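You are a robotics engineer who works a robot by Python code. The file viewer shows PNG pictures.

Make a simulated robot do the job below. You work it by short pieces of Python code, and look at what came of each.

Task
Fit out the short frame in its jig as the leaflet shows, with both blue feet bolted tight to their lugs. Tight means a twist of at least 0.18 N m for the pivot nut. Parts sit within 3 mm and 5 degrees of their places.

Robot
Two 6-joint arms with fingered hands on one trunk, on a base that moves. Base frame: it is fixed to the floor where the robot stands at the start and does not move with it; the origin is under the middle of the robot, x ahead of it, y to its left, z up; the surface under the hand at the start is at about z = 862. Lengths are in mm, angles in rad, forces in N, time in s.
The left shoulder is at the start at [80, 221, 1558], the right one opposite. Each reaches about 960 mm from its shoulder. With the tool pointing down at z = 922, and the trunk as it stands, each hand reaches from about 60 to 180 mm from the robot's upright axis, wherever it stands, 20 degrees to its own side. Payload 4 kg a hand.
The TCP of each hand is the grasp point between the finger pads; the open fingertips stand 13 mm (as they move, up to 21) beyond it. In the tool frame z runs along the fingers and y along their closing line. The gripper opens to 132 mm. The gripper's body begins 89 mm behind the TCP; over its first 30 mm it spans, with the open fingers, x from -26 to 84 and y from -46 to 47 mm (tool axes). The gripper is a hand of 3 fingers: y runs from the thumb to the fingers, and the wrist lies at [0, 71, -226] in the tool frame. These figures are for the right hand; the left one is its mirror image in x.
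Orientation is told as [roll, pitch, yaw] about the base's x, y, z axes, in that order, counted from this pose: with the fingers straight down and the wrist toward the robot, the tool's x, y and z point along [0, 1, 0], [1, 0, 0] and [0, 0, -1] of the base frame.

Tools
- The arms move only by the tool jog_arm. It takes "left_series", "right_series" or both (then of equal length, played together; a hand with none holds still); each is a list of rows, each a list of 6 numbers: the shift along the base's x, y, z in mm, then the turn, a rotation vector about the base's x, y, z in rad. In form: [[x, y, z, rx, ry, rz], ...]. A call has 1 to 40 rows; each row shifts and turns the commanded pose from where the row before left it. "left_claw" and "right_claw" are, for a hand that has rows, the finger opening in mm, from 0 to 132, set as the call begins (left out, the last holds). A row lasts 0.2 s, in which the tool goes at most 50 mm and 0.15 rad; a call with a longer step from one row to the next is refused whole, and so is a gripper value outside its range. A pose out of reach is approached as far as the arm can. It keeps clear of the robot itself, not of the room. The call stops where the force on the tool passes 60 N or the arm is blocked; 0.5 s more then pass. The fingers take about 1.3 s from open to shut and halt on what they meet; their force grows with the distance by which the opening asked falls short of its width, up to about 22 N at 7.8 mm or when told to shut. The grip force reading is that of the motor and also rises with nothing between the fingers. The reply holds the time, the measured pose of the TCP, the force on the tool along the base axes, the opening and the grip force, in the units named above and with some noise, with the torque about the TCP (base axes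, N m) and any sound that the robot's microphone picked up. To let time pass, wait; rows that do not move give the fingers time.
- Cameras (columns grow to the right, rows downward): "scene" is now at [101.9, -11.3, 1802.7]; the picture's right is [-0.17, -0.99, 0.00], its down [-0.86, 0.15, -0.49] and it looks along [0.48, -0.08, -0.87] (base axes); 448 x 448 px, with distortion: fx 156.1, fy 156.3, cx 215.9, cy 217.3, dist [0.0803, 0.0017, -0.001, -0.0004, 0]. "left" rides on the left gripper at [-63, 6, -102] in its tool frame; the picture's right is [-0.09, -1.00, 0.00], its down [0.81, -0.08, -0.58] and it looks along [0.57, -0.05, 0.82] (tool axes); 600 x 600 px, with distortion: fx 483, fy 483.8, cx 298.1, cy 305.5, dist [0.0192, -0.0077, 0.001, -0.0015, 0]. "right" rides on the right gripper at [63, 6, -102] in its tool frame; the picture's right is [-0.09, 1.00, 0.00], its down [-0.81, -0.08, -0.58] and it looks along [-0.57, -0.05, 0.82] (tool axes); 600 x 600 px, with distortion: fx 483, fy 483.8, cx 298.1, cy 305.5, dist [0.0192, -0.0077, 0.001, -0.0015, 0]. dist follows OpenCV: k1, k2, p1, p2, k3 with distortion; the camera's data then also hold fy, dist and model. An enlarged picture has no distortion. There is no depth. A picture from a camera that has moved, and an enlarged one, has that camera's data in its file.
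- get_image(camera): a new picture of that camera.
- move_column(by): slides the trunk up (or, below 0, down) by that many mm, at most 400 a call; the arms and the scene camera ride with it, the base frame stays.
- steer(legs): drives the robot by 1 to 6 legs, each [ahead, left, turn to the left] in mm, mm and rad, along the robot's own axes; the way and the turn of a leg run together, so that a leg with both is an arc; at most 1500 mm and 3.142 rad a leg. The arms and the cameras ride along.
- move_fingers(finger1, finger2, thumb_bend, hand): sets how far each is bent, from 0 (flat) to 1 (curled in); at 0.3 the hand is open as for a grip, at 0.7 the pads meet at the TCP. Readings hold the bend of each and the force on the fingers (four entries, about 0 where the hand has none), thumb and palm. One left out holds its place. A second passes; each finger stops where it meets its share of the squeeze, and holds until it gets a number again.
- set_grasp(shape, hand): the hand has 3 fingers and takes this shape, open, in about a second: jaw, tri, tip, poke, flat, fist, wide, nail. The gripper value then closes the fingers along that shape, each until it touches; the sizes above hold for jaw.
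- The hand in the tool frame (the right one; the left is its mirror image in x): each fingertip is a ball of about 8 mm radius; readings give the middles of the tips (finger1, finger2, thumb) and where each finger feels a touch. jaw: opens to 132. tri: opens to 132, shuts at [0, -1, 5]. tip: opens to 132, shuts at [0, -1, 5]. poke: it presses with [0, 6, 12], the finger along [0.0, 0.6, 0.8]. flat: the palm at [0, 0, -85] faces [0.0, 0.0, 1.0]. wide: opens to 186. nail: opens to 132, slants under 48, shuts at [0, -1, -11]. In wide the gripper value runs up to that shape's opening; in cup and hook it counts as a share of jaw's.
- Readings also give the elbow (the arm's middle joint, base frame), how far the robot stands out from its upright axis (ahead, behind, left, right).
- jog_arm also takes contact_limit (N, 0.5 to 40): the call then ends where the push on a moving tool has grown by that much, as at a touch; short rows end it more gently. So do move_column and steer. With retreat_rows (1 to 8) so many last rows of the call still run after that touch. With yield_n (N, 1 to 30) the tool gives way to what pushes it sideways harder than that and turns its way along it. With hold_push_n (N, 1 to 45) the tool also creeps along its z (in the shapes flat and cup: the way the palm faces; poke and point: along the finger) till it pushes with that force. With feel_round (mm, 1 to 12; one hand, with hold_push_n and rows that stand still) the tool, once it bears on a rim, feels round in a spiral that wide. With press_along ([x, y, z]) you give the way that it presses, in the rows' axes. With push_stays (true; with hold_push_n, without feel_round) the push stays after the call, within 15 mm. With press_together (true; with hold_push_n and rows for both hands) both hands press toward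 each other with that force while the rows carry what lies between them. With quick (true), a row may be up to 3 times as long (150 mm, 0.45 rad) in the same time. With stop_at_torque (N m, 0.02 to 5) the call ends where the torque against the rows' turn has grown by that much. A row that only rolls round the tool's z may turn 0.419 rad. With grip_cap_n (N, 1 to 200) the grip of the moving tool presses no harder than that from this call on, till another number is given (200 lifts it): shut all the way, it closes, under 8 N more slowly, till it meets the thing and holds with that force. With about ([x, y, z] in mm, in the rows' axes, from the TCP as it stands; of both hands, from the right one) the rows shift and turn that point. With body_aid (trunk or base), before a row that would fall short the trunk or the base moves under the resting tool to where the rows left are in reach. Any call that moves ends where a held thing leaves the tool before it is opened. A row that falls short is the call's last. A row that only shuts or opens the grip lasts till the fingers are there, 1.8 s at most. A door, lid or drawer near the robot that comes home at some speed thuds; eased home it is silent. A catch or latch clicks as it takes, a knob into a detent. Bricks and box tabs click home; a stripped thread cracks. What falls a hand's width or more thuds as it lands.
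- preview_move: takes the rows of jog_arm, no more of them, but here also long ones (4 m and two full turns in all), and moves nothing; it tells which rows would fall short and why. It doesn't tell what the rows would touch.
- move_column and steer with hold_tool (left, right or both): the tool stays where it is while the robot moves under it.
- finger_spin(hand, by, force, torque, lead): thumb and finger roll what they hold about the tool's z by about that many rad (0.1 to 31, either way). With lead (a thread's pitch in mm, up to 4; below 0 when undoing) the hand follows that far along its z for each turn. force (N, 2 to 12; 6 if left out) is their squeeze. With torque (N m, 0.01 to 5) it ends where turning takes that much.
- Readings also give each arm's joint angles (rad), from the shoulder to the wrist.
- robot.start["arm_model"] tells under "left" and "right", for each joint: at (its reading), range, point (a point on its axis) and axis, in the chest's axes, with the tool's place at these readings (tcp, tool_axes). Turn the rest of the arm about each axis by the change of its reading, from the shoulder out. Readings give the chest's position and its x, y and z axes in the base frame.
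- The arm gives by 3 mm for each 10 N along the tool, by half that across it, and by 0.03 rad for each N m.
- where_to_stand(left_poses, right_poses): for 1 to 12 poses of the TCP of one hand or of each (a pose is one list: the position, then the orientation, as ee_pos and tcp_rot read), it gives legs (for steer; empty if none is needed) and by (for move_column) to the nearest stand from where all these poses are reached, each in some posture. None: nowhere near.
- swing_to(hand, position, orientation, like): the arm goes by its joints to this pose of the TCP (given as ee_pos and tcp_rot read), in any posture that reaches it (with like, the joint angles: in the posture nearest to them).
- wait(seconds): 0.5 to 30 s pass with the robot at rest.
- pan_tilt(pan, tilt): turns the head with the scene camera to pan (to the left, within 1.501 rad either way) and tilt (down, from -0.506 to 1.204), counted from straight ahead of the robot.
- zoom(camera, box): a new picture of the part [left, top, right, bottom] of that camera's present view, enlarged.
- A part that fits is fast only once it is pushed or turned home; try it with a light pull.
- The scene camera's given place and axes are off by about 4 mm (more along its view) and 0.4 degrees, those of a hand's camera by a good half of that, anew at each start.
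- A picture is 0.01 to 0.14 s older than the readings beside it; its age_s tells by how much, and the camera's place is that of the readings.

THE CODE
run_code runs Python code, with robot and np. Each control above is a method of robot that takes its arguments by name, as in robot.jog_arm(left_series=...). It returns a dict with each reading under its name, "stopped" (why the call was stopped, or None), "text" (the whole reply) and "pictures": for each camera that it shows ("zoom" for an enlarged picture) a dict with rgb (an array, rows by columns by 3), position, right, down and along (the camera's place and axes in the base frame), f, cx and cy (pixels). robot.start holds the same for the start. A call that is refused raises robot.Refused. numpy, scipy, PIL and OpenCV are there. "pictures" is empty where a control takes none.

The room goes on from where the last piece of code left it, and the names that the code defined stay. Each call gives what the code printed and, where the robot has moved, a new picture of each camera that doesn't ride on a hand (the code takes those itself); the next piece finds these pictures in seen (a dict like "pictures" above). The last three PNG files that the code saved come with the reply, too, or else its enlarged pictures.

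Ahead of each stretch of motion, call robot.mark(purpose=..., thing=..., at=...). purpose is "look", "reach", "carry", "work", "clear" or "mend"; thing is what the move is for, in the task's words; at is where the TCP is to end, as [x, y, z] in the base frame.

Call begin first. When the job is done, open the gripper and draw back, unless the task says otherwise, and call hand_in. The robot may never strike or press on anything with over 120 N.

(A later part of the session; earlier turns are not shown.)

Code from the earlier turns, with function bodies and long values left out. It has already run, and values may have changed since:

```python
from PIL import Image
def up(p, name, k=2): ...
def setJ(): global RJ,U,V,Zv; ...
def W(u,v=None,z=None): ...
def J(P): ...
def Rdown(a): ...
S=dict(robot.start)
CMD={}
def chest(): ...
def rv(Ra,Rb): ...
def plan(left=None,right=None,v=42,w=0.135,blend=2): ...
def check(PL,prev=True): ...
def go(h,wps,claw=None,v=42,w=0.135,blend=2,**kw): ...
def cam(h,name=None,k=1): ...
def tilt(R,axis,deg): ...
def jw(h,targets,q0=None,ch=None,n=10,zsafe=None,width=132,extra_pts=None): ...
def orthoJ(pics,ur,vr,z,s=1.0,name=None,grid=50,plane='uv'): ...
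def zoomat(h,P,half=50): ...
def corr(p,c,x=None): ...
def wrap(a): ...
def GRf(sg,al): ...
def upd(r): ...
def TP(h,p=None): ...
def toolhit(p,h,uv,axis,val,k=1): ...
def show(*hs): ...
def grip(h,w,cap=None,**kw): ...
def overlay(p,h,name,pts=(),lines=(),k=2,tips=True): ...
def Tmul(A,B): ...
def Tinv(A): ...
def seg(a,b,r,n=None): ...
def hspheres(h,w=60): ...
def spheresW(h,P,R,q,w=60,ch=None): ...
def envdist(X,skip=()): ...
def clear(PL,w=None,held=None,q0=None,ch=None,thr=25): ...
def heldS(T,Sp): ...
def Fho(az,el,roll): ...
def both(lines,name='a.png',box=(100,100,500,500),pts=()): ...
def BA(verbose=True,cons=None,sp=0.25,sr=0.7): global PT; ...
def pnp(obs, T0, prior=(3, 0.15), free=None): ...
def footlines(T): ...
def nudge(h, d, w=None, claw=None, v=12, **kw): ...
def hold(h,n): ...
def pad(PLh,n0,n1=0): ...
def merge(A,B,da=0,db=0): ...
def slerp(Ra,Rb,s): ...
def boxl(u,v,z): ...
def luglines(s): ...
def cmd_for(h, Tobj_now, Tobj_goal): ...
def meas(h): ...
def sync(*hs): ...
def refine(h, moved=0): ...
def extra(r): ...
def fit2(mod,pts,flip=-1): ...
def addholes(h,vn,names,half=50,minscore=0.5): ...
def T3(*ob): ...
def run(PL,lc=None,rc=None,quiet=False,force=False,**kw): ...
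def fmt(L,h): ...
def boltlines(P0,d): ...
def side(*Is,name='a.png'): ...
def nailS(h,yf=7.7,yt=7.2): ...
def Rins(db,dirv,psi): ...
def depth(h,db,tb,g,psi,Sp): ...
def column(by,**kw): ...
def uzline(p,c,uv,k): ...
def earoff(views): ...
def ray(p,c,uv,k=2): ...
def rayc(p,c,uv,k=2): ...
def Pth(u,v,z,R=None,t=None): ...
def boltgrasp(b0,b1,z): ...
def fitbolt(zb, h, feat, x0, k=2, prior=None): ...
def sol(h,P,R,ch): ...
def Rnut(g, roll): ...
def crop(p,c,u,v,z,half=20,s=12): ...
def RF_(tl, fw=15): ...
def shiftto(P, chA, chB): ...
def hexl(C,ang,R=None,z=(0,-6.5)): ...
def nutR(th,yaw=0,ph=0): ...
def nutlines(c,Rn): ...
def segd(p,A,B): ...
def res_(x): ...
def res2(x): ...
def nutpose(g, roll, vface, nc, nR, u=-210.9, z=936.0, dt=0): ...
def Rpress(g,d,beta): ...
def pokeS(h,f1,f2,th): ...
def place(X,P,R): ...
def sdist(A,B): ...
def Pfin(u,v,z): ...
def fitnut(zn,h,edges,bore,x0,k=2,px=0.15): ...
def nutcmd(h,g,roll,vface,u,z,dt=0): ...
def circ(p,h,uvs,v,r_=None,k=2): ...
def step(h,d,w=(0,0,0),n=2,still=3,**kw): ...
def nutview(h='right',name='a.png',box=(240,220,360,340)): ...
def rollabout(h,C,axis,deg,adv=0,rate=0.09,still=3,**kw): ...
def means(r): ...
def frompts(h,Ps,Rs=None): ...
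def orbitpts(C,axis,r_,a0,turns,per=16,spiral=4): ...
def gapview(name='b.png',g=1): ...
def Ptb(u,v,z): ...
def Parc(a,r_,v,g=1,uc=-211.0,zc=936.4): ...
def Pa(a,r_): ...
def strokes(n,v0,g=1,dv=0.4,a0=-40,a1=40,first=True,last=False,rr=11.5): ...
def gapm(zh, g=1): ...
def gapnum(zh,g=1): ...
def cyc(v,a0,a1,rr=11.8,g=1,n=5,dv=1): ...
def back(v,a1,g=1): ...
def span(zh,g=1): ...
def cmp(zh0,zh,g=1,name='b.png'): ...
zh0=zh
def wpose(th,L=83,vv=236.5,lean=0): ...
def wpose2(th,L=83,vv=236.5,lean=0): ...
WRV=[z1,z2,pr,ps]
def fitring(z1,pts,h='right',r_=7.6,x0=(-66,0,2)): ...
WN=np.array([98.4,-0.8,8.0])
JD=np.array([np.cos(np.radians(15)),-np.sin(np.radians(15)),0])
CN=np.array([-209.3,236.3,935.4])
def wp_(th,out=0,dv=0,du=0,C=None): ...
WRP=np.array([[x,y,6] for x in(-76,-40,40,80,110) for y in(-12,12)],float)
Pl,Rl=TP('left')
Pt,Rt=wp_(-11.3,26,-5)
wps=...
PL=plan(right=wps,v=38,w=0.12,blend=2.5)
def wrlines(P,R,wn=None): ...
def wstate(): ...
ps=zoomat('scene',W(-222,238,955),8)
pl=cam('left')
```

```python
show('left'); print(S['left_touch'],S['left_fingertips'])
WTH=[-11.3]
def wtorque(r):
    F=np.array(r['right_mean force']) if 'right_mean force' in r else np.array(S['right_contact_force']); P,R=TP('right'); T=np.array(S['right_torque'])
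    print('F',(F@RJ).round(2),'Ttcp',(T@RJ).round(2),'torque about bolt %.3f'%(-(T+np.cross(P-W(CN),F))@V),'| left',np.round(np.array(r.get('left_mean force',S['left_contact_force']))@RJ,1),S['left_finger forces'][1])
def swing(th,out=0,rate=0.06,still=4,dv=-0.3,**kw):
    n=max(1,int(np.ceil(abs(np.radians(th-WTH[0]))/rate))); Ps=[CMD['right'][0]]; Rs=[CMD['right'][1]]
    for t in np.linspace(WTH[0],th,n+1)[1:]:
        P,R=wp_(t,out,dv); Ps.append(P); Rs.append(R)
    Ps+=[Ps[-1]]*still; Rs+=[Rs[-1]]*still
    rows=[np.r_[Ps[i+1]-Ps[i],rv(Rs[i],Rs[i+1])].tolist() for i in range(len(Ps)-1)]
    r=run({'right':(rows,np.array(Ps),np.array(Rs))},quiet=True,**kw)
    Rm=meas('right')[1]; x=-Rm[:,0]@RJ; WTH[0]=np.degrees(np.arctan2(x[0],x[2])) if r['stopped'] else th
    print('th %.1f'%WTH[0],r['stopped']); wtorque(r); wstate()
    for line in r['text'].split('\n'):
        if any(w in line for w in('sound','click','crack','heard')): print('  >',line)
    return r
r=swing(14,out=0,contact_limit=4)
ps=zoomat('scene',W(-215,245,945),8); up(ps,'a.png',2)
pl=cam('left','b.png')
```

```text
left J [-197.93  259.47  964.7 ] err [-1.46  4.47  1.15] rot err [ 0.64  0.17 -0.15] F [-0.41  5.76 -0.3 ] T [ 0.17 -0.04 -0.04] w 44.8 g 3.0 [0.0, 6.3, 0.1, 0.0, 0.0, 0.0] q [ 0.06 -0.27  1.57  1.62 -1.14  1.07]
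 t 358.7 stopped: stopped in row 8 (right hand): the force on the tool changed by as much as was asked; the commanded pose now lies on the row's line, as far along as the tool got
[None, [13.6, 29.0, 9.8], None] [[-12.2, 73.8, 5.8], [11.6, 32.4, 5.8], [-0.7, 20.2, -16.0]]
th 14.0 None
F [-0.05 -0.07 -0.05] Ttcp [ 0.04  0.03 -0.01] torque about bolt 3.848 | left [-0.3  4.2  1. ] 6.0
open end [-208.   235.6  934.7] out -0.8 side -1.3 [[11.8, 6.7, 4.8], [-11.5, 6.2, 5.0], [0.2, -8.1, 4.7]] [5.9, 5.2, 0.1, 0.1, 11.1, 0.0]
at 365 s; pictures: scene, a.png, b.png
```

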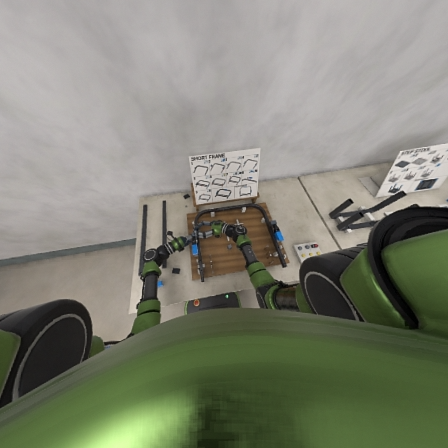

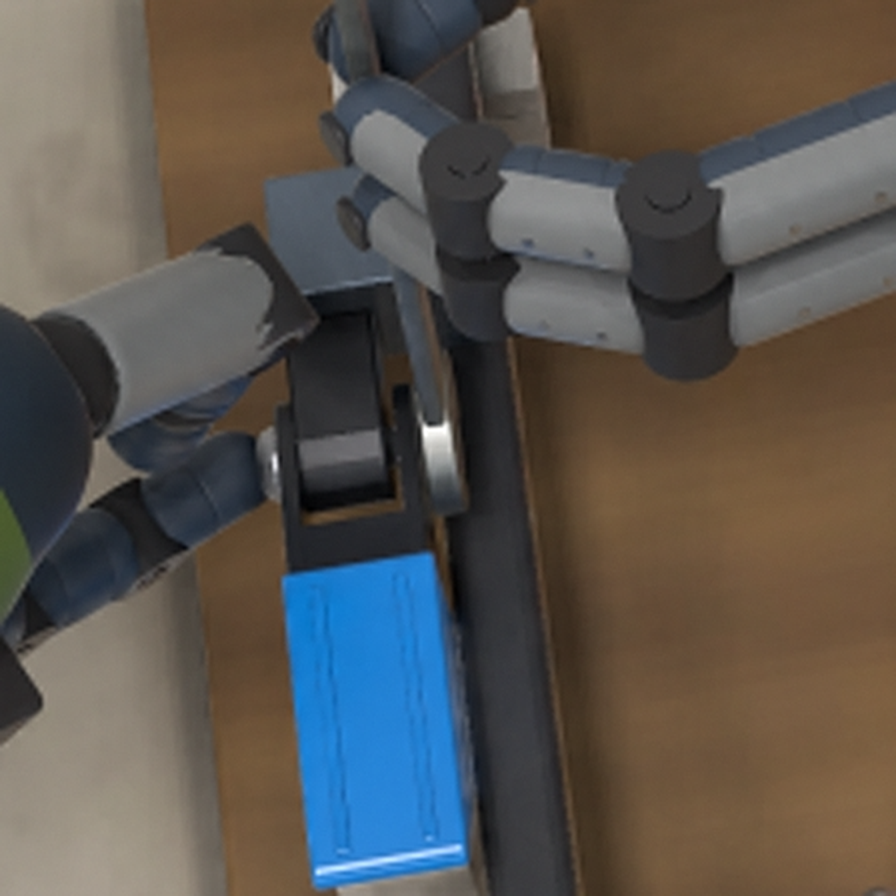

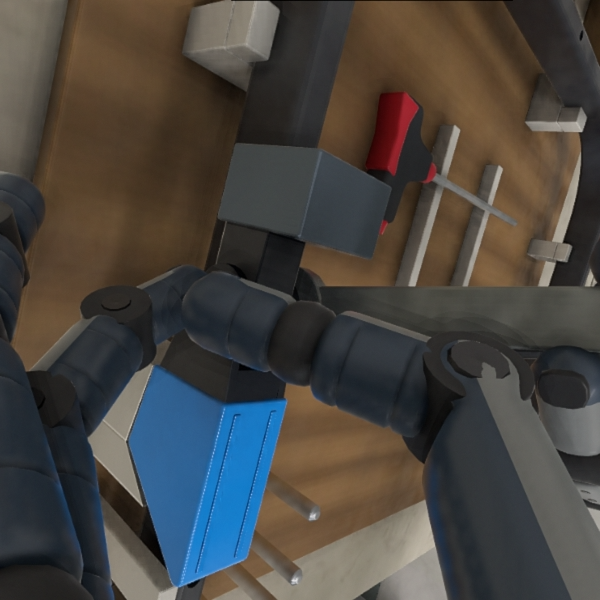

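```python
def wtorque(r):
    F=np.array(r['right_mean force']) if 'right_mean force' in r else np.array(S['right_contact_force']); P,R=TP('right'); T=np.array(S['right_torque'])
    print('F',(F@RJ).round(2),'Ttcp',(T@RJ).round(2),'torque about bolt %.3f'%(-(T+np.cross(P-W(CN),F)/1000)@V),'| left',np.round(np.array(r.get('left_mean force',S['left_contact_force']))@RJ,1),S['left_finger forces'][1])
r=swing(31,out=0,rate=0.05,contact_limit=2.5)
ps=zoomat('scene',W(-212,245,940),6); up(ps,'a.png',2); ZW=[ps]
pl=cam('left','b.png')
```

```text
th 28.0 stopped in row 7 (right hand): the force on the tool changed by as much as was asked; the commanded pose now lies on the row's line, as far along as the tool got
F [-0.56  0.3  -0.2 ] Ttcp [-0.   -0.02  0.03] torque about bolt 0.060 | left [-0.1  1.6 -0.9] 1.6
open end [-210.1  235.   936.2] out 0.6 side 1.0 [[12.4, 7.1, 4.5], [-10.0, 6.6, 4.8], [-0.4, -7.0, 4.7]] [5.6, 5.4, 0.0, 0.0, 11.2, 0.0]
at 367 s; pictures: scene, a.png, b.png
```

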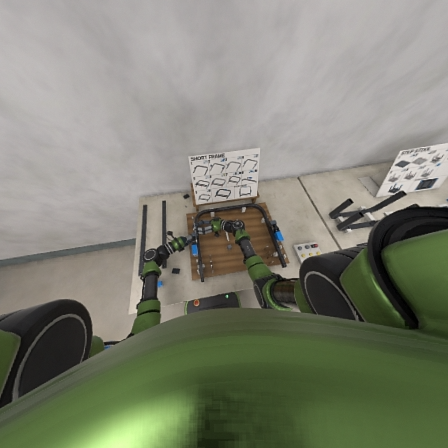

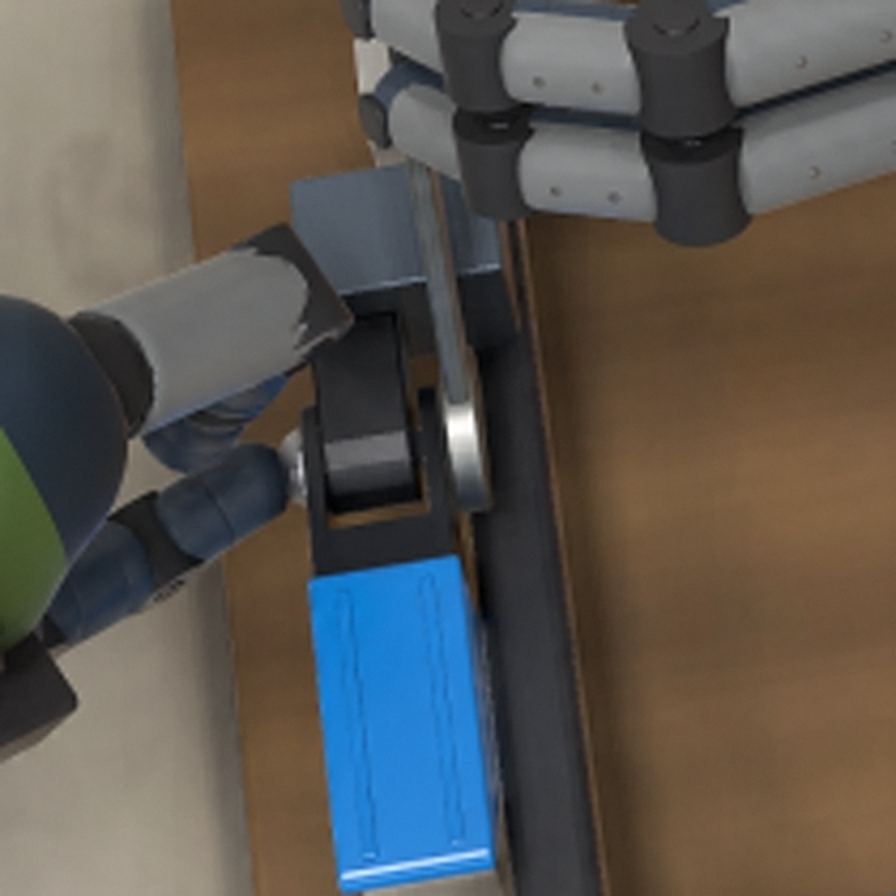

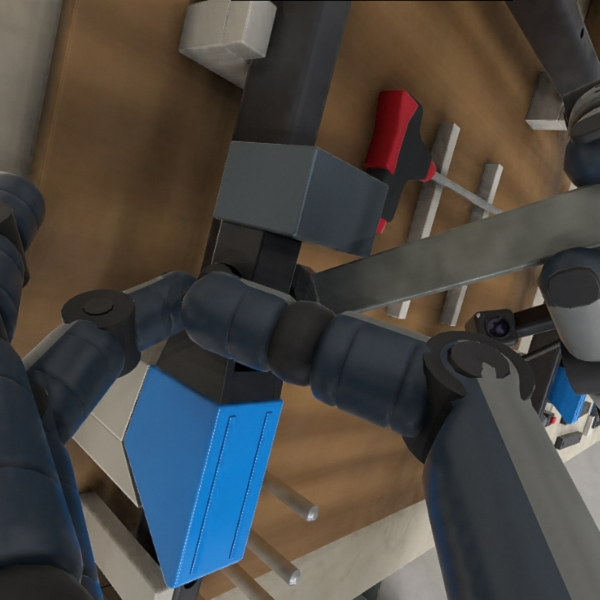

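```python
r=swing(32,out=0,rate=0.035,still=5)
ps=zoomat('scene',W(-212,245,940),6); up(ps,'a.png',2); ZW.append(ps)
```

```text
th 32.0 None
F [ 0.88 -0.25  1.04] Ttcp [ 0.01  0.04 -0.01] torque about bolt -0.060 | left [-0.4  2.1 -0.2] 3.7
open end [-209.6  235.6  935.2] out -0.2 side 0.2 [[12.0, 7.2, 4.9], [-10.9, 7.4, 5.1], [0.1, -8.8, 3.9]] [5.9, 5.1, 0.1, 0.1, 11.3, 0.0]
at 369 s; pictures: scene, a.png
```

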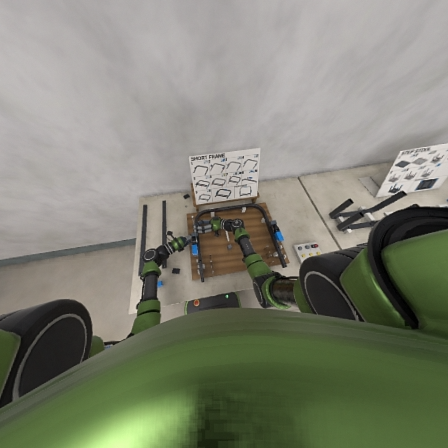

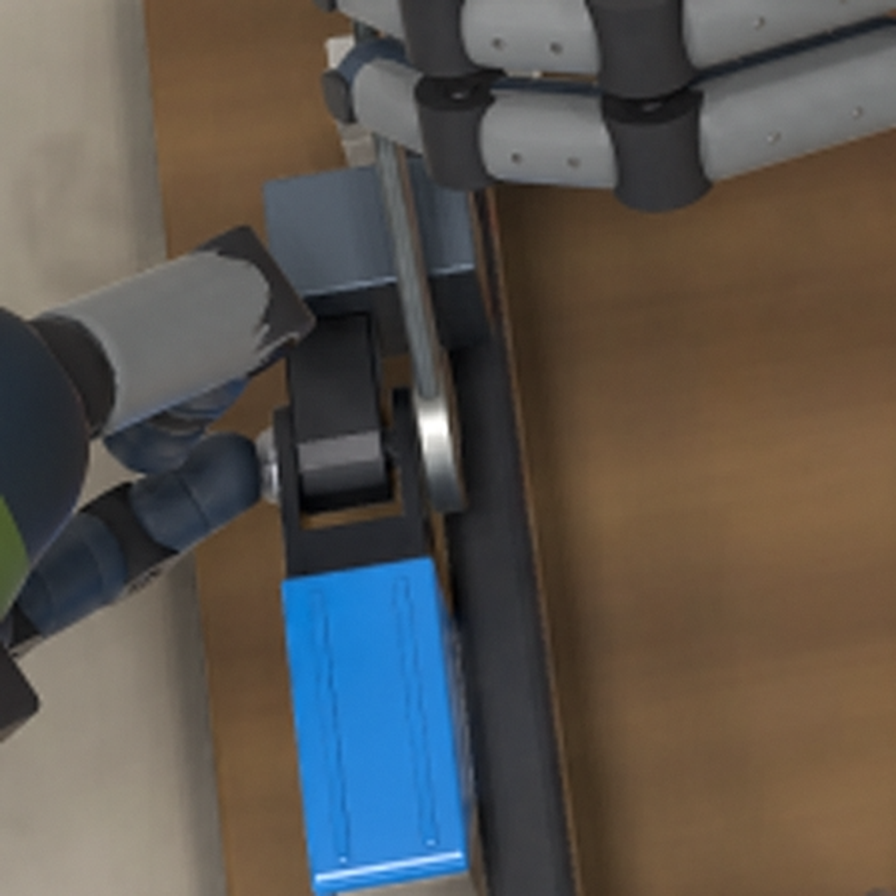

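```python
def reseat_wps(th0,th1,out=17,dv=-0.5,end=1.0):
    return [wp_(th0,out*0.6,dv),wp_(th0-2,out,dv)]+[wp_(t,out+1,dv) for t in np.linspace(th0-8,th1+6,5)]+[wp_(th1,out,dv),wp_(th1,out*0.6,dv),wp_(th1,end,dv)]
Pl,Rl=CMD['left']
wps=reseat_wps(32,-31)
PL=plan(right=wps[:-2],v=14,w=0.13,blend=1); PLl=plan(left=[(Pl-V*1.5,Rl)],v=1,blend=0)
r=run(merge(PL,PLl)); wstate()
zh=gapview('a.png'); print(gapnum(zh))
r=go('right',wps[-2:],v=4,blend=0.5,contact_limit=3); WTH[0]=-31; wstate()
```

```text
right J [-274.3   227.31 1030.89] err [-1.4  -0.49 -0.25] rot err [ 0.19 -0.04 -0.06] F [-0.04 -0.81 -0.4 ] T [0.   0.01 0.02] w 11.1 g 11.4 [6.1, 5.2, 0.0, 0.1, 10.9, 0.0] q [-0.1  -0.22  1.27 -0.87  1.18 -1.22]
left J [-197.41  258.78  963.75] err [-0.94  5.28  0.19] rot err [ 0.69  0.24 -0.26] F [0.47 1.54 0.4 ] T [ 0.05 -0.01 -0.03] w 44.8 g 0.6 [0.0, 2.1, 0.0, 0.1, 0.1, 0.1] q [ 0.06 -0.27  1.57  1.62 -1.14  1.07]
 t 372.9 stopped: None
open end [-222.9  235.5  947. ] out 17.8 side 1.1 [[12.3, 6.8, 5.0], [-12.0, 7.1, 5.1], [0.1, -6.4, 3.7]] [6.1, 5.2, 0.0, 0.1, 10.9, 0.0]
(np.float64(6.6875), np.float64(12.375))
right J [-262.39  227.38 1020.49] err [-1.   -0.42  0.46] rot err [ 0.15 -0.29  0.03] F [-0.12 -0.08 -0.3 ] T [-0.03  0.02  0.  ] w 11.1 g 12.3 [6.5, 5.0, 0.0, 0.0, 11.0, 0.0] q [-0.09 -0.17  1.19 -0.86  1.21 -1.25]
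 t 374.5 stopped: None
open end [-210.6  235.6  936.8] out 1.9 side -0.1 [[12.5, 6.9, 5.4], [-10.8, 7.2, 4.8], [0.4, -8.1, 4.4]] [6.5, 5.0, 0.0, 0.0, 11.0, 0.0]
at 374 s; pictures: scene, a.png
```

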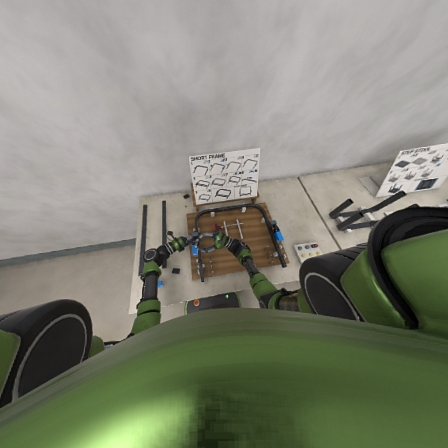

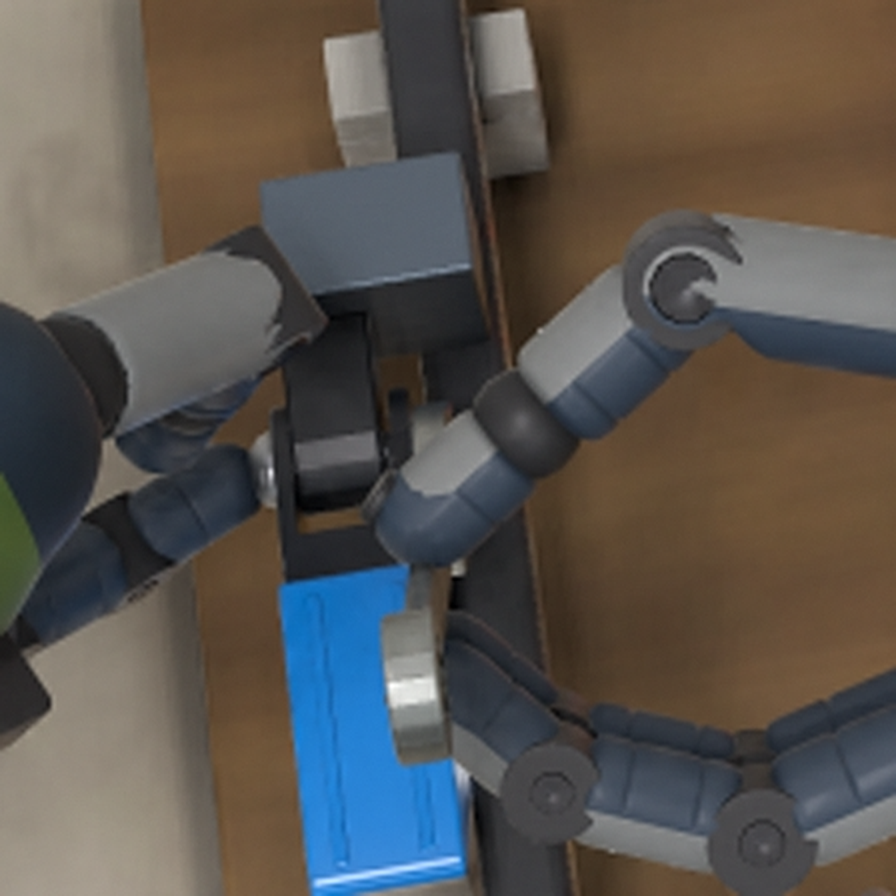

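```python
sync('left'); step('left',(0,-2.0,0),n=1,still=2)
r=swing(31,out=1.0,rate=0.09,dv=-0.2,contact_limit=3)
ps=zoomat('scene',W(-212,245,940),6); up(ps,'a.png',2); ZW.append(ps)
```

```text
left meanF [0.58 5.17 0.4 ] fingers [0.0, 7.0, 0.0, 0.0, 0.0, 0.1] T [ 0.2  -0.02 -0.15]
right meanF [-0.74 -0.04  0.02] fingers [6.4, 4.9, 0.0, 0.0, 10.8, 0.0] T [0.   0.02 0.02]
  t 375.7 None
th 31.0 None
F [-0.21  0.18 -0.73] Ttcp [ 0.01 -0.   -0.01] torque about bolt -0.017 | left [0.5 7.3 0.6] 6.4
open end [-207.9  235.3  936.1] out 1.1 side -1.2 [[11.7, 7.8, 4.8], [-10.8, 7.6, 5.2], [0.0, -6.8, 4.3]] [6.1, 5.1, 0.0, 0.0, 11.1, 0.1]
at 382 s; pictures: scene, a.png
```

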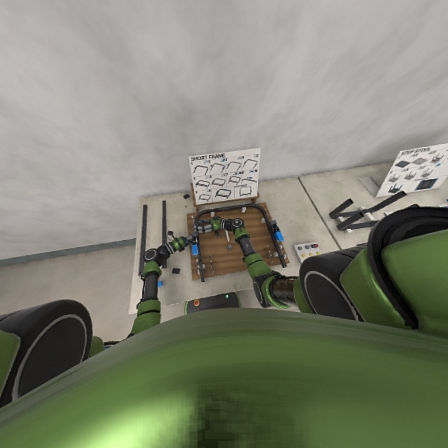

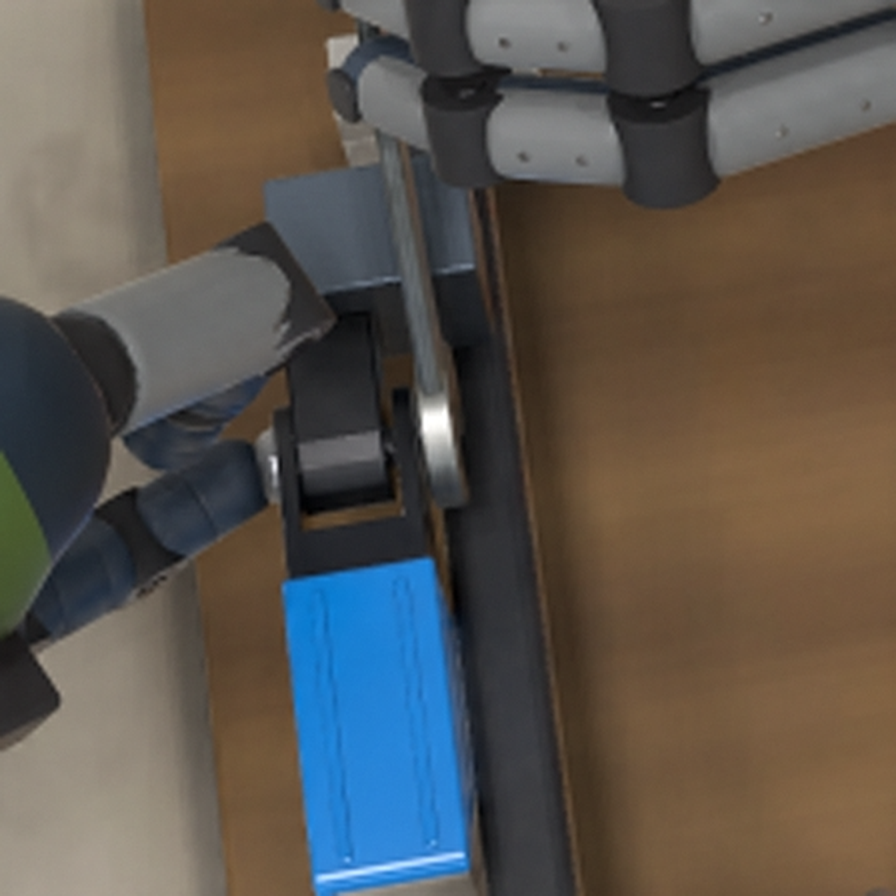

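```python
r=go('right',[wp_(31,11,-0.5),wp_(29,18,-0.5)],v=10,blend=1)
Zs=[zoomat('scene',W(-210,245,938),4) for _ in range(4)]
A=np.mean([np.asarray(orthoJ([corr(z,'scene')],(-226,-196),(222,272),941,s=16,grid=0)).astype(float) for z in Zs[:1]],0)
I=Image.new('RGB',(800,960)); I.paste(gapm(zh0),(0,0)); I.paste(Image.fromarray(A.astype('uint8')),(0,480)); I.save('b.png')
up(Zs[0],'a.png',2)
```

```text
right J [-158.38  227.94 1039.28] err [-0.44  0.14 -0.03] rot err [-0.02  0.   -0.24] F [-0.94 -0.75 -1.  ] T [-0.01 -0.03 -0.02] w 11.8 g 12.2 [5.5, 5.3, 0.1, 0.0, 11.2, 0.1] q [-0.07 -0.03  1.36 -1.78  0.83  0.36]
 t 383.4 stopped: None
at 383 s; pictures: scene, b.png, a.png
```

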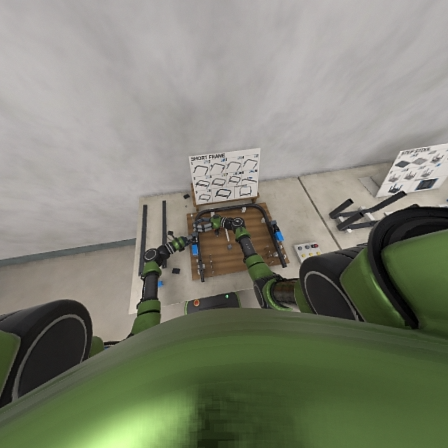

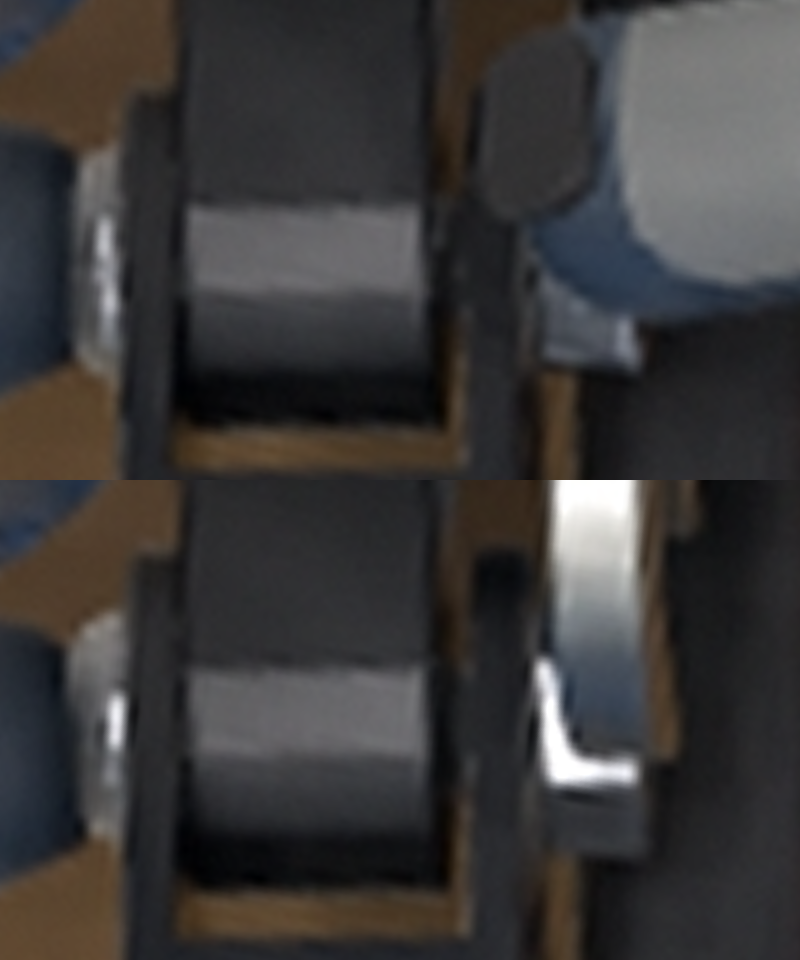

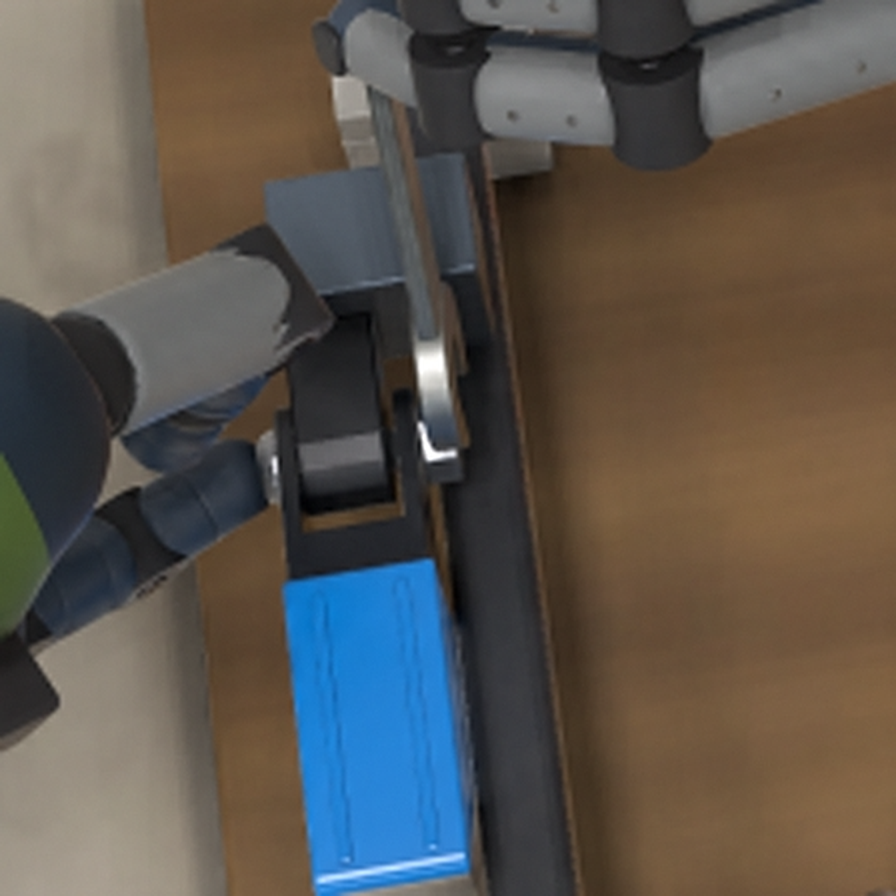

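```python
def stroke(th_from=None,th0=-31,th1=31,lim=3):
    wps=[] if th_from is None else [wp_(th_from,11,-0.3),wp_(th_from-2,18,-0.3)]
    a=29 if th_from is None else th_from-2
    wps+=[wp_(t,18,-0.3) for t in np.linspace(a-6,th0+6,5)]+[wp_(th0,17,-0.3),wp_(th0,14,-0.3)]
    go('right',wps,v=16,w=0.135,blend=1,quiet=True)
    wps=[wp_(th0,4,-0.2)]+[wp_(t,1.0,-0.2) for t in np.linspace(th0+1,th1,9)]
    PL=plan(right=wps,v=5,w=0.1,blend=0.5); rows,Ps,Rs=PL['right']
    PL={'right':(rows+[[0]*6]*3,np.vstack([Ps,[Ps[-1]]*3]),np.concatenate([Rs,[Rs[-1]]*3]))}
    r=run(PL,quiet=True,contact_limit=lim)
    x=-meas('right')[1][:,0]@RJ; WTH[0]=np.degrees(np.arctan2(x[0],x[2])) if r['stopped'] else th1
    print('th %.1f'%WTH[0],r['stopped']); wtorque(r); wstate(); extra(r); return r
r=stroke()
if not r['stopped']: r=stroke(31)
ps=zoomat('scene',W(-212,245,940),6); up(ps,'a.png',2)
```

```text
th 31.0 None
F [ 0.43  0.12 -0.17] Ttcp [0.01 0.01 0.02] torque about bolt -0.053 | left [-0.6  7.5  2. ] 8.2
open end [-210.8  236.3  936.5] out 0.6 side 1.7 [[10.9, 7.3, 5.5], [-12.1, 6.5, 5.6], [-0.4, -7.3, 4.4]] [5.0, 5.0, 0.0, 0.0, 10.6, 0.0]
   > left_mean force: [-1.93, 7.25, 2.05]
   > right_mean force: [0.4, 0.19, -0.17]
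th 31.0 None
F [ 0.62 -0.01  0.28] Ttcp [ 0.02  0.03 -0.01] torque about bolt -0.066 | left [-0.9  4.3  1.9] 1.9
open end [-209.3  235.   934.6] out -0.7 side -0.2 [[12.3, 6.8, 4.7], [-11.0, 6.6, 5.3], [-0.1, -7.5, 5.0]] [5.4, 5.2, 0.0, 0.1, 10.6, 0.1]
   > left_mean force: [-1.6, 4.04, 1.9]
   > right_mean force: [0.61, 0.1, 0.28]
at 402 s; pictures: scene, a.png
```

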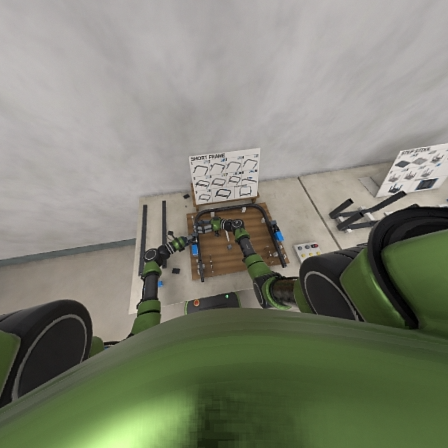

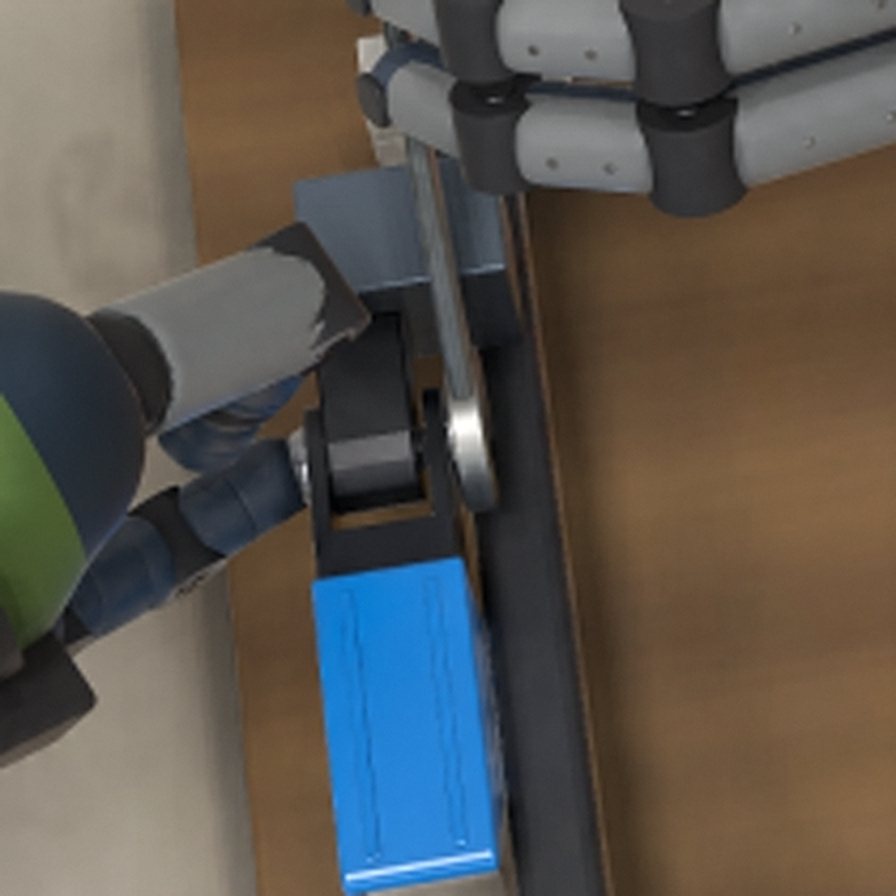

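```python
zprev=Zs[0]
r=go('right',[wp_(31,11,-0.5),wp_(29,18,-0.5)],v=10,blend=1)
Zs=[zoomat('scene',W(-210,245,938),4) for _ in range(1)]
cmp(zprev,Zs[0]); up(Zs[0],'a.png',2); show('left')
```

```text
right J [-158.14  227.66 1039.21] err [-0.2  -0.14 -0.1 ] rot err [0.13 0.2  0.26] F [ 0.23 -0.45  0.2 ] T [ 0.   -0.03  0.01] w 11.1 g 12.1 [5.0, 5.3, 0.1, 0.0, 10.4, 0.1] q [-0.07 -0.03  1.35 -1.78  0.84  0.35]
 t 403.6 stopped: None
left J [-197.28  256.16  964.92] err [ 0.31 -0.95  0.55] rot err [ 0.14  0.19 -0.08] F [0.65 0.8  0.7 ] T [ 0.07 -0.02 -0.04] w 44.8 g 1.4 [0.1, 2.3, 0.1, 0.1, 0.0, 0.0] q [ 0.05 -0.27  1.57  1.62 -1.13  1.08]
 t 403.6 stopped: None
at 404 s; pictures: scene, b.png, a.png
```

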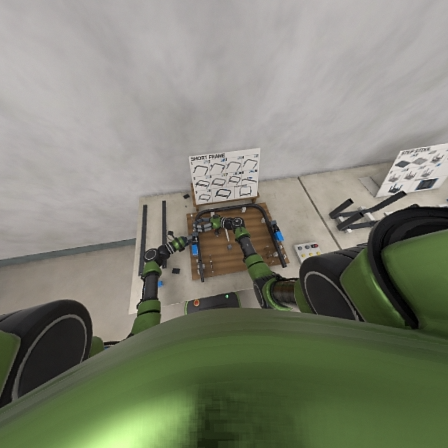

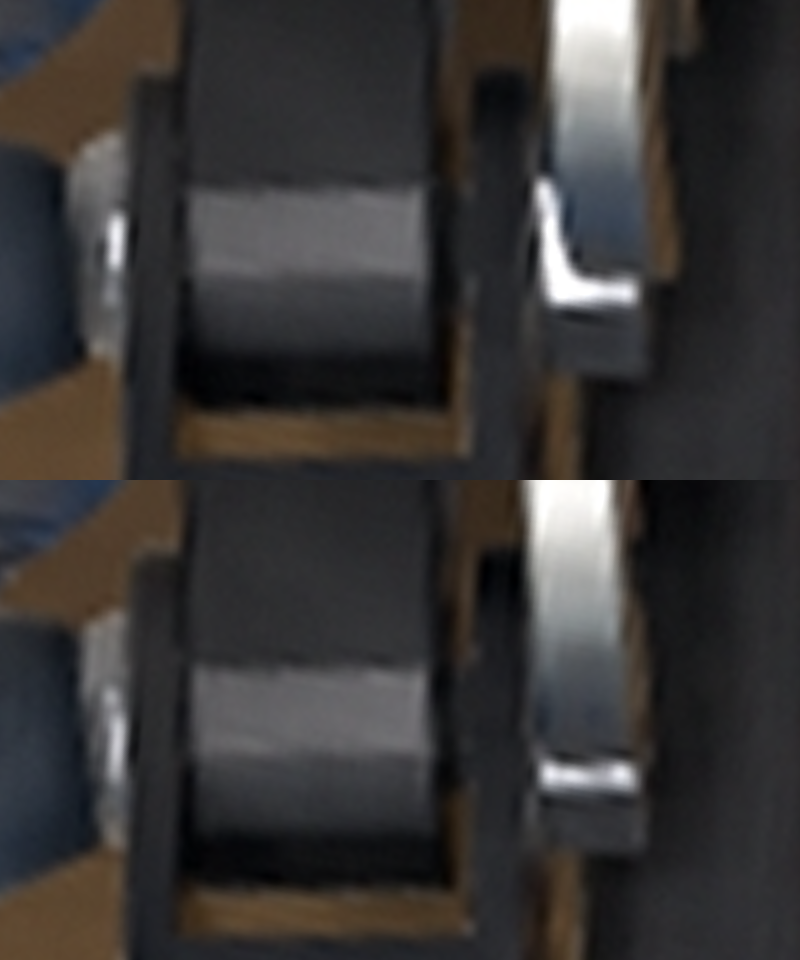

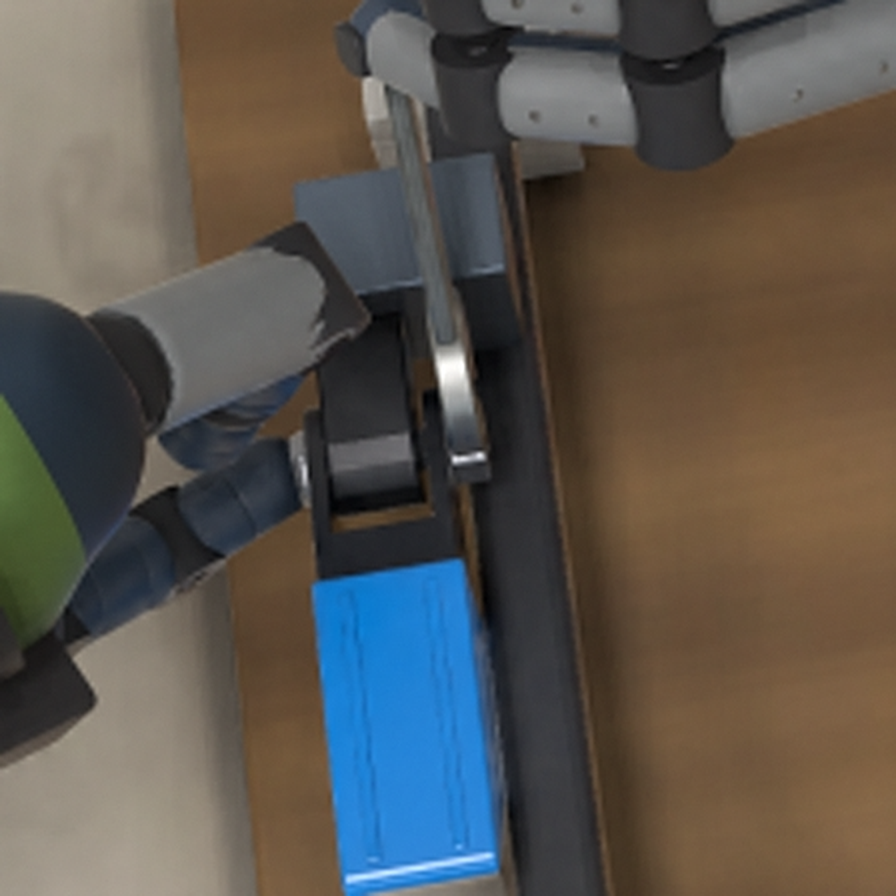

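```python
kl=zoomat('left',W(-130,100,876),75); up(kl,'a.png',2); KEYV=[kl]
pr0,ps0=WRV[2],WRV[3]
Image.fromarray(ps0['rgb'][80:230,10:160]).resize((900,900),Image.LANCZOS).save('b.png')
Image.fromarray(pr0['rgb'][310:460,110:260]).resize((900,900),Image.LANCZOS).save('c.png')
```

```text
at 404 s; pictures: a.png, b.png, c.png
```

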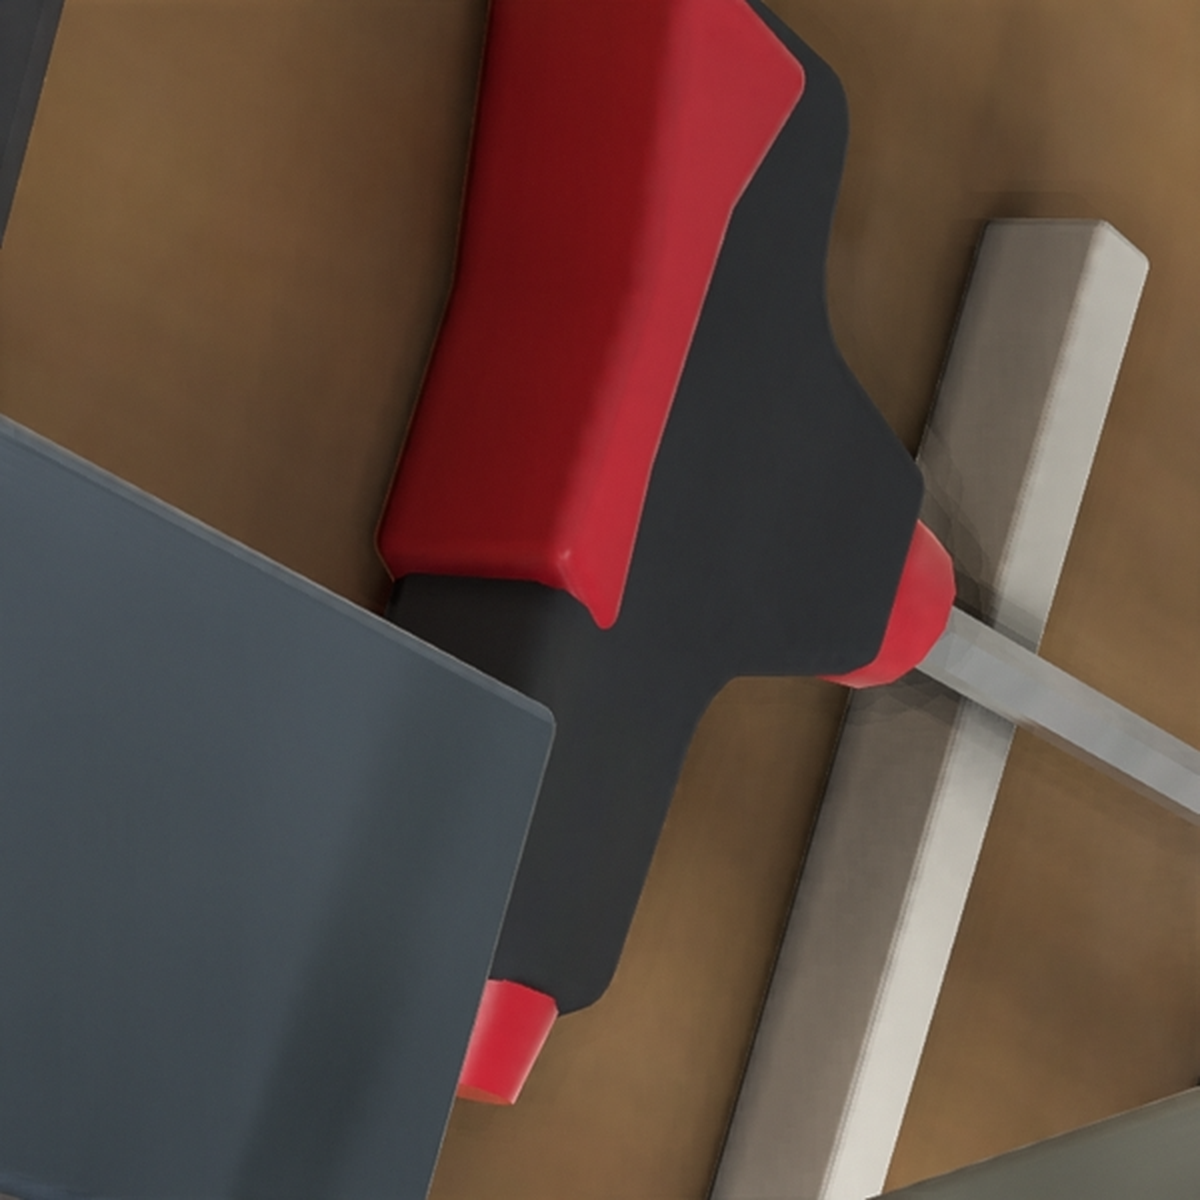

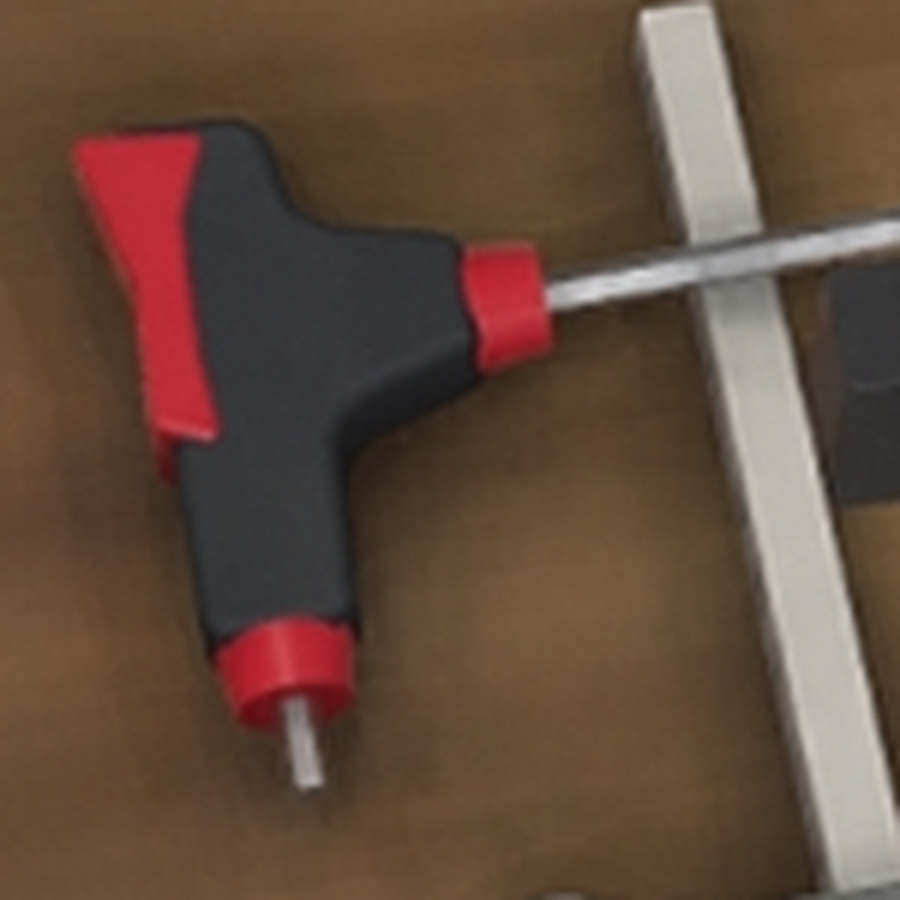

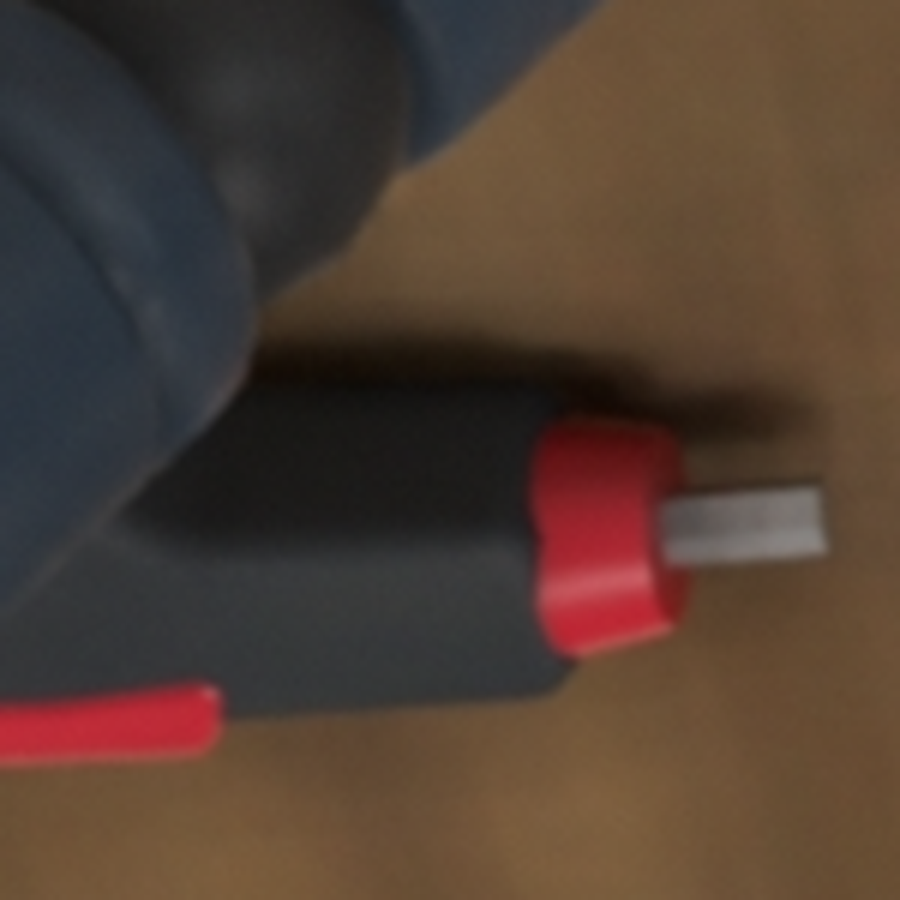

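```python
sc=lambda x,y:(x/6+10-0.42,y/6+80-0.42); rh=lambda x,y:(x/6+110-0.42,y/6+310-0.42)
print('tip',T3((ps0,'scene',sc(310,783),1),(pr0,'right',rh(822,520),1)))
print('stub base',T3((ps0,'scene',sc(293,700),1),(pr0,'right',rh(662,527),1)))
print('red corner',T3((ps0,'scene',sc(215,437),1),(pr0,'right',rh(215,690),1),(kl,'left',(607,625),2)))
print('shaft base',T3((ps0,'scene',sc(550,295),1),(kl,'left',(935,635),2)))
print('red apex',T3((ps0,'scene',sc(200,137),1),(kl,'left',(803,75),2)))
for zz in (872,881):
    orthoJ([corr(ps0,'scene')],(-190,-80),(50,130),zz,s=8,grid=10,name='a.png' if zz==872 else 'b.png')
ch=chest()
print('pick',sol('left',W(-146,106,877),Rdown(92),ch))
def kpose(al,gap=0,KT=np.array([33.,0,4.5]),C=(-209.5,269,935.5)):
    R=tilt(Rdown(180),V,al); return W(C[0],C[1]+gap,C[2])-R@KT,R
for al in(26,15,0,-15,-30,-45,-60,-90): print(al,J(kpose(al)[0]).round(0),(kpose(al)[1][:,2]@RJ).round(2),sol('left',*kpose(al),ch))
```

```text
tip (array([-178.05,  105.64,  871.97]), [0.97, 0.97])
stub base (array([-166.01,  105.77,  870.99]), [0.65, 0.65])
red corner (array([-132.64,  109.87,  879.95]), [0.47, 0.73, 0.34])
shaft base (array([-119.95,   64.69,  880.4 ]), [0.03, 0.03])
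red apex (array([-90.63, 104.81, 880.47]), [0.17, 0.17])
pick [[-0.52, 0.37, 0.92, -2.44, 1.0, -1.32, 'm0.43'], [-0.52, 0.37, 0.92, 0.7, -1.0, 1.82, 'm0.88']]
26 [-208.  302.  940.] [-0.44 -0.   -0.9 ] [[-0.29, 0.1, 1.5, -0.07, -1.37, -2.85, 'm0.15']]
15 [-208.  302.  940.] [-0.26  0.   -0.97] [[-0.32, -0.02, 1.65, -0.14, -1.22, -2.8, 'm0.20']]
0 [-210.  302.  940.] [ 0.  0. -1.] [[-0.39, -0.17, 1.77, 2.84, 0.96, 0.47, 'm0.02'], [-0.39, -0.17, 1.77, -0.3, -0.96, -2.67, 'm0.34']]
-15 [-211.  302.  940.] [ 0.26 -0.   -0.97] [[-0.47, -0.3, 1.81, 2.53, 0.7, 0.77, 'm0.33'], [-0.47, -0.3, 1.81, -0.61, -0.7, -2.37, 'm0.63']]
-30 [-212.  302.  939.] [ 0.5  -0.   -0.87] [[-0.57, -0.39, 1.75, 1.9, 0.56, 1.4, 'm0.77'], [-0.57, -0.39, 1.75, -1.24, -0.56, -1.74, 'm0.77']]
-45 [-213.  302.  939.] [ 0.71 -0.   -0.71] [[-0.67, -0.41, 1.6, 1.25, 0.71, 2.05, 'm0.75'], [-0.67, -0.41, 1.6, -1.89, -0.71, -1.09, 'm0.75']]
-60 [-213.  302.  938.] [ 0.87  0.   -0.5 ] [[-0.74, -0.35, 1.36, 0.89, 1.02, 2.41, 'm0.59'], [-0.74, -0.35, 1.36, -2.25, -1.02, -0.73, 'm0.62']]
-90 [-214.  302.  936.] [ 1. -0.  0.] []
at 404 s; pictures: a.png, b.png
```

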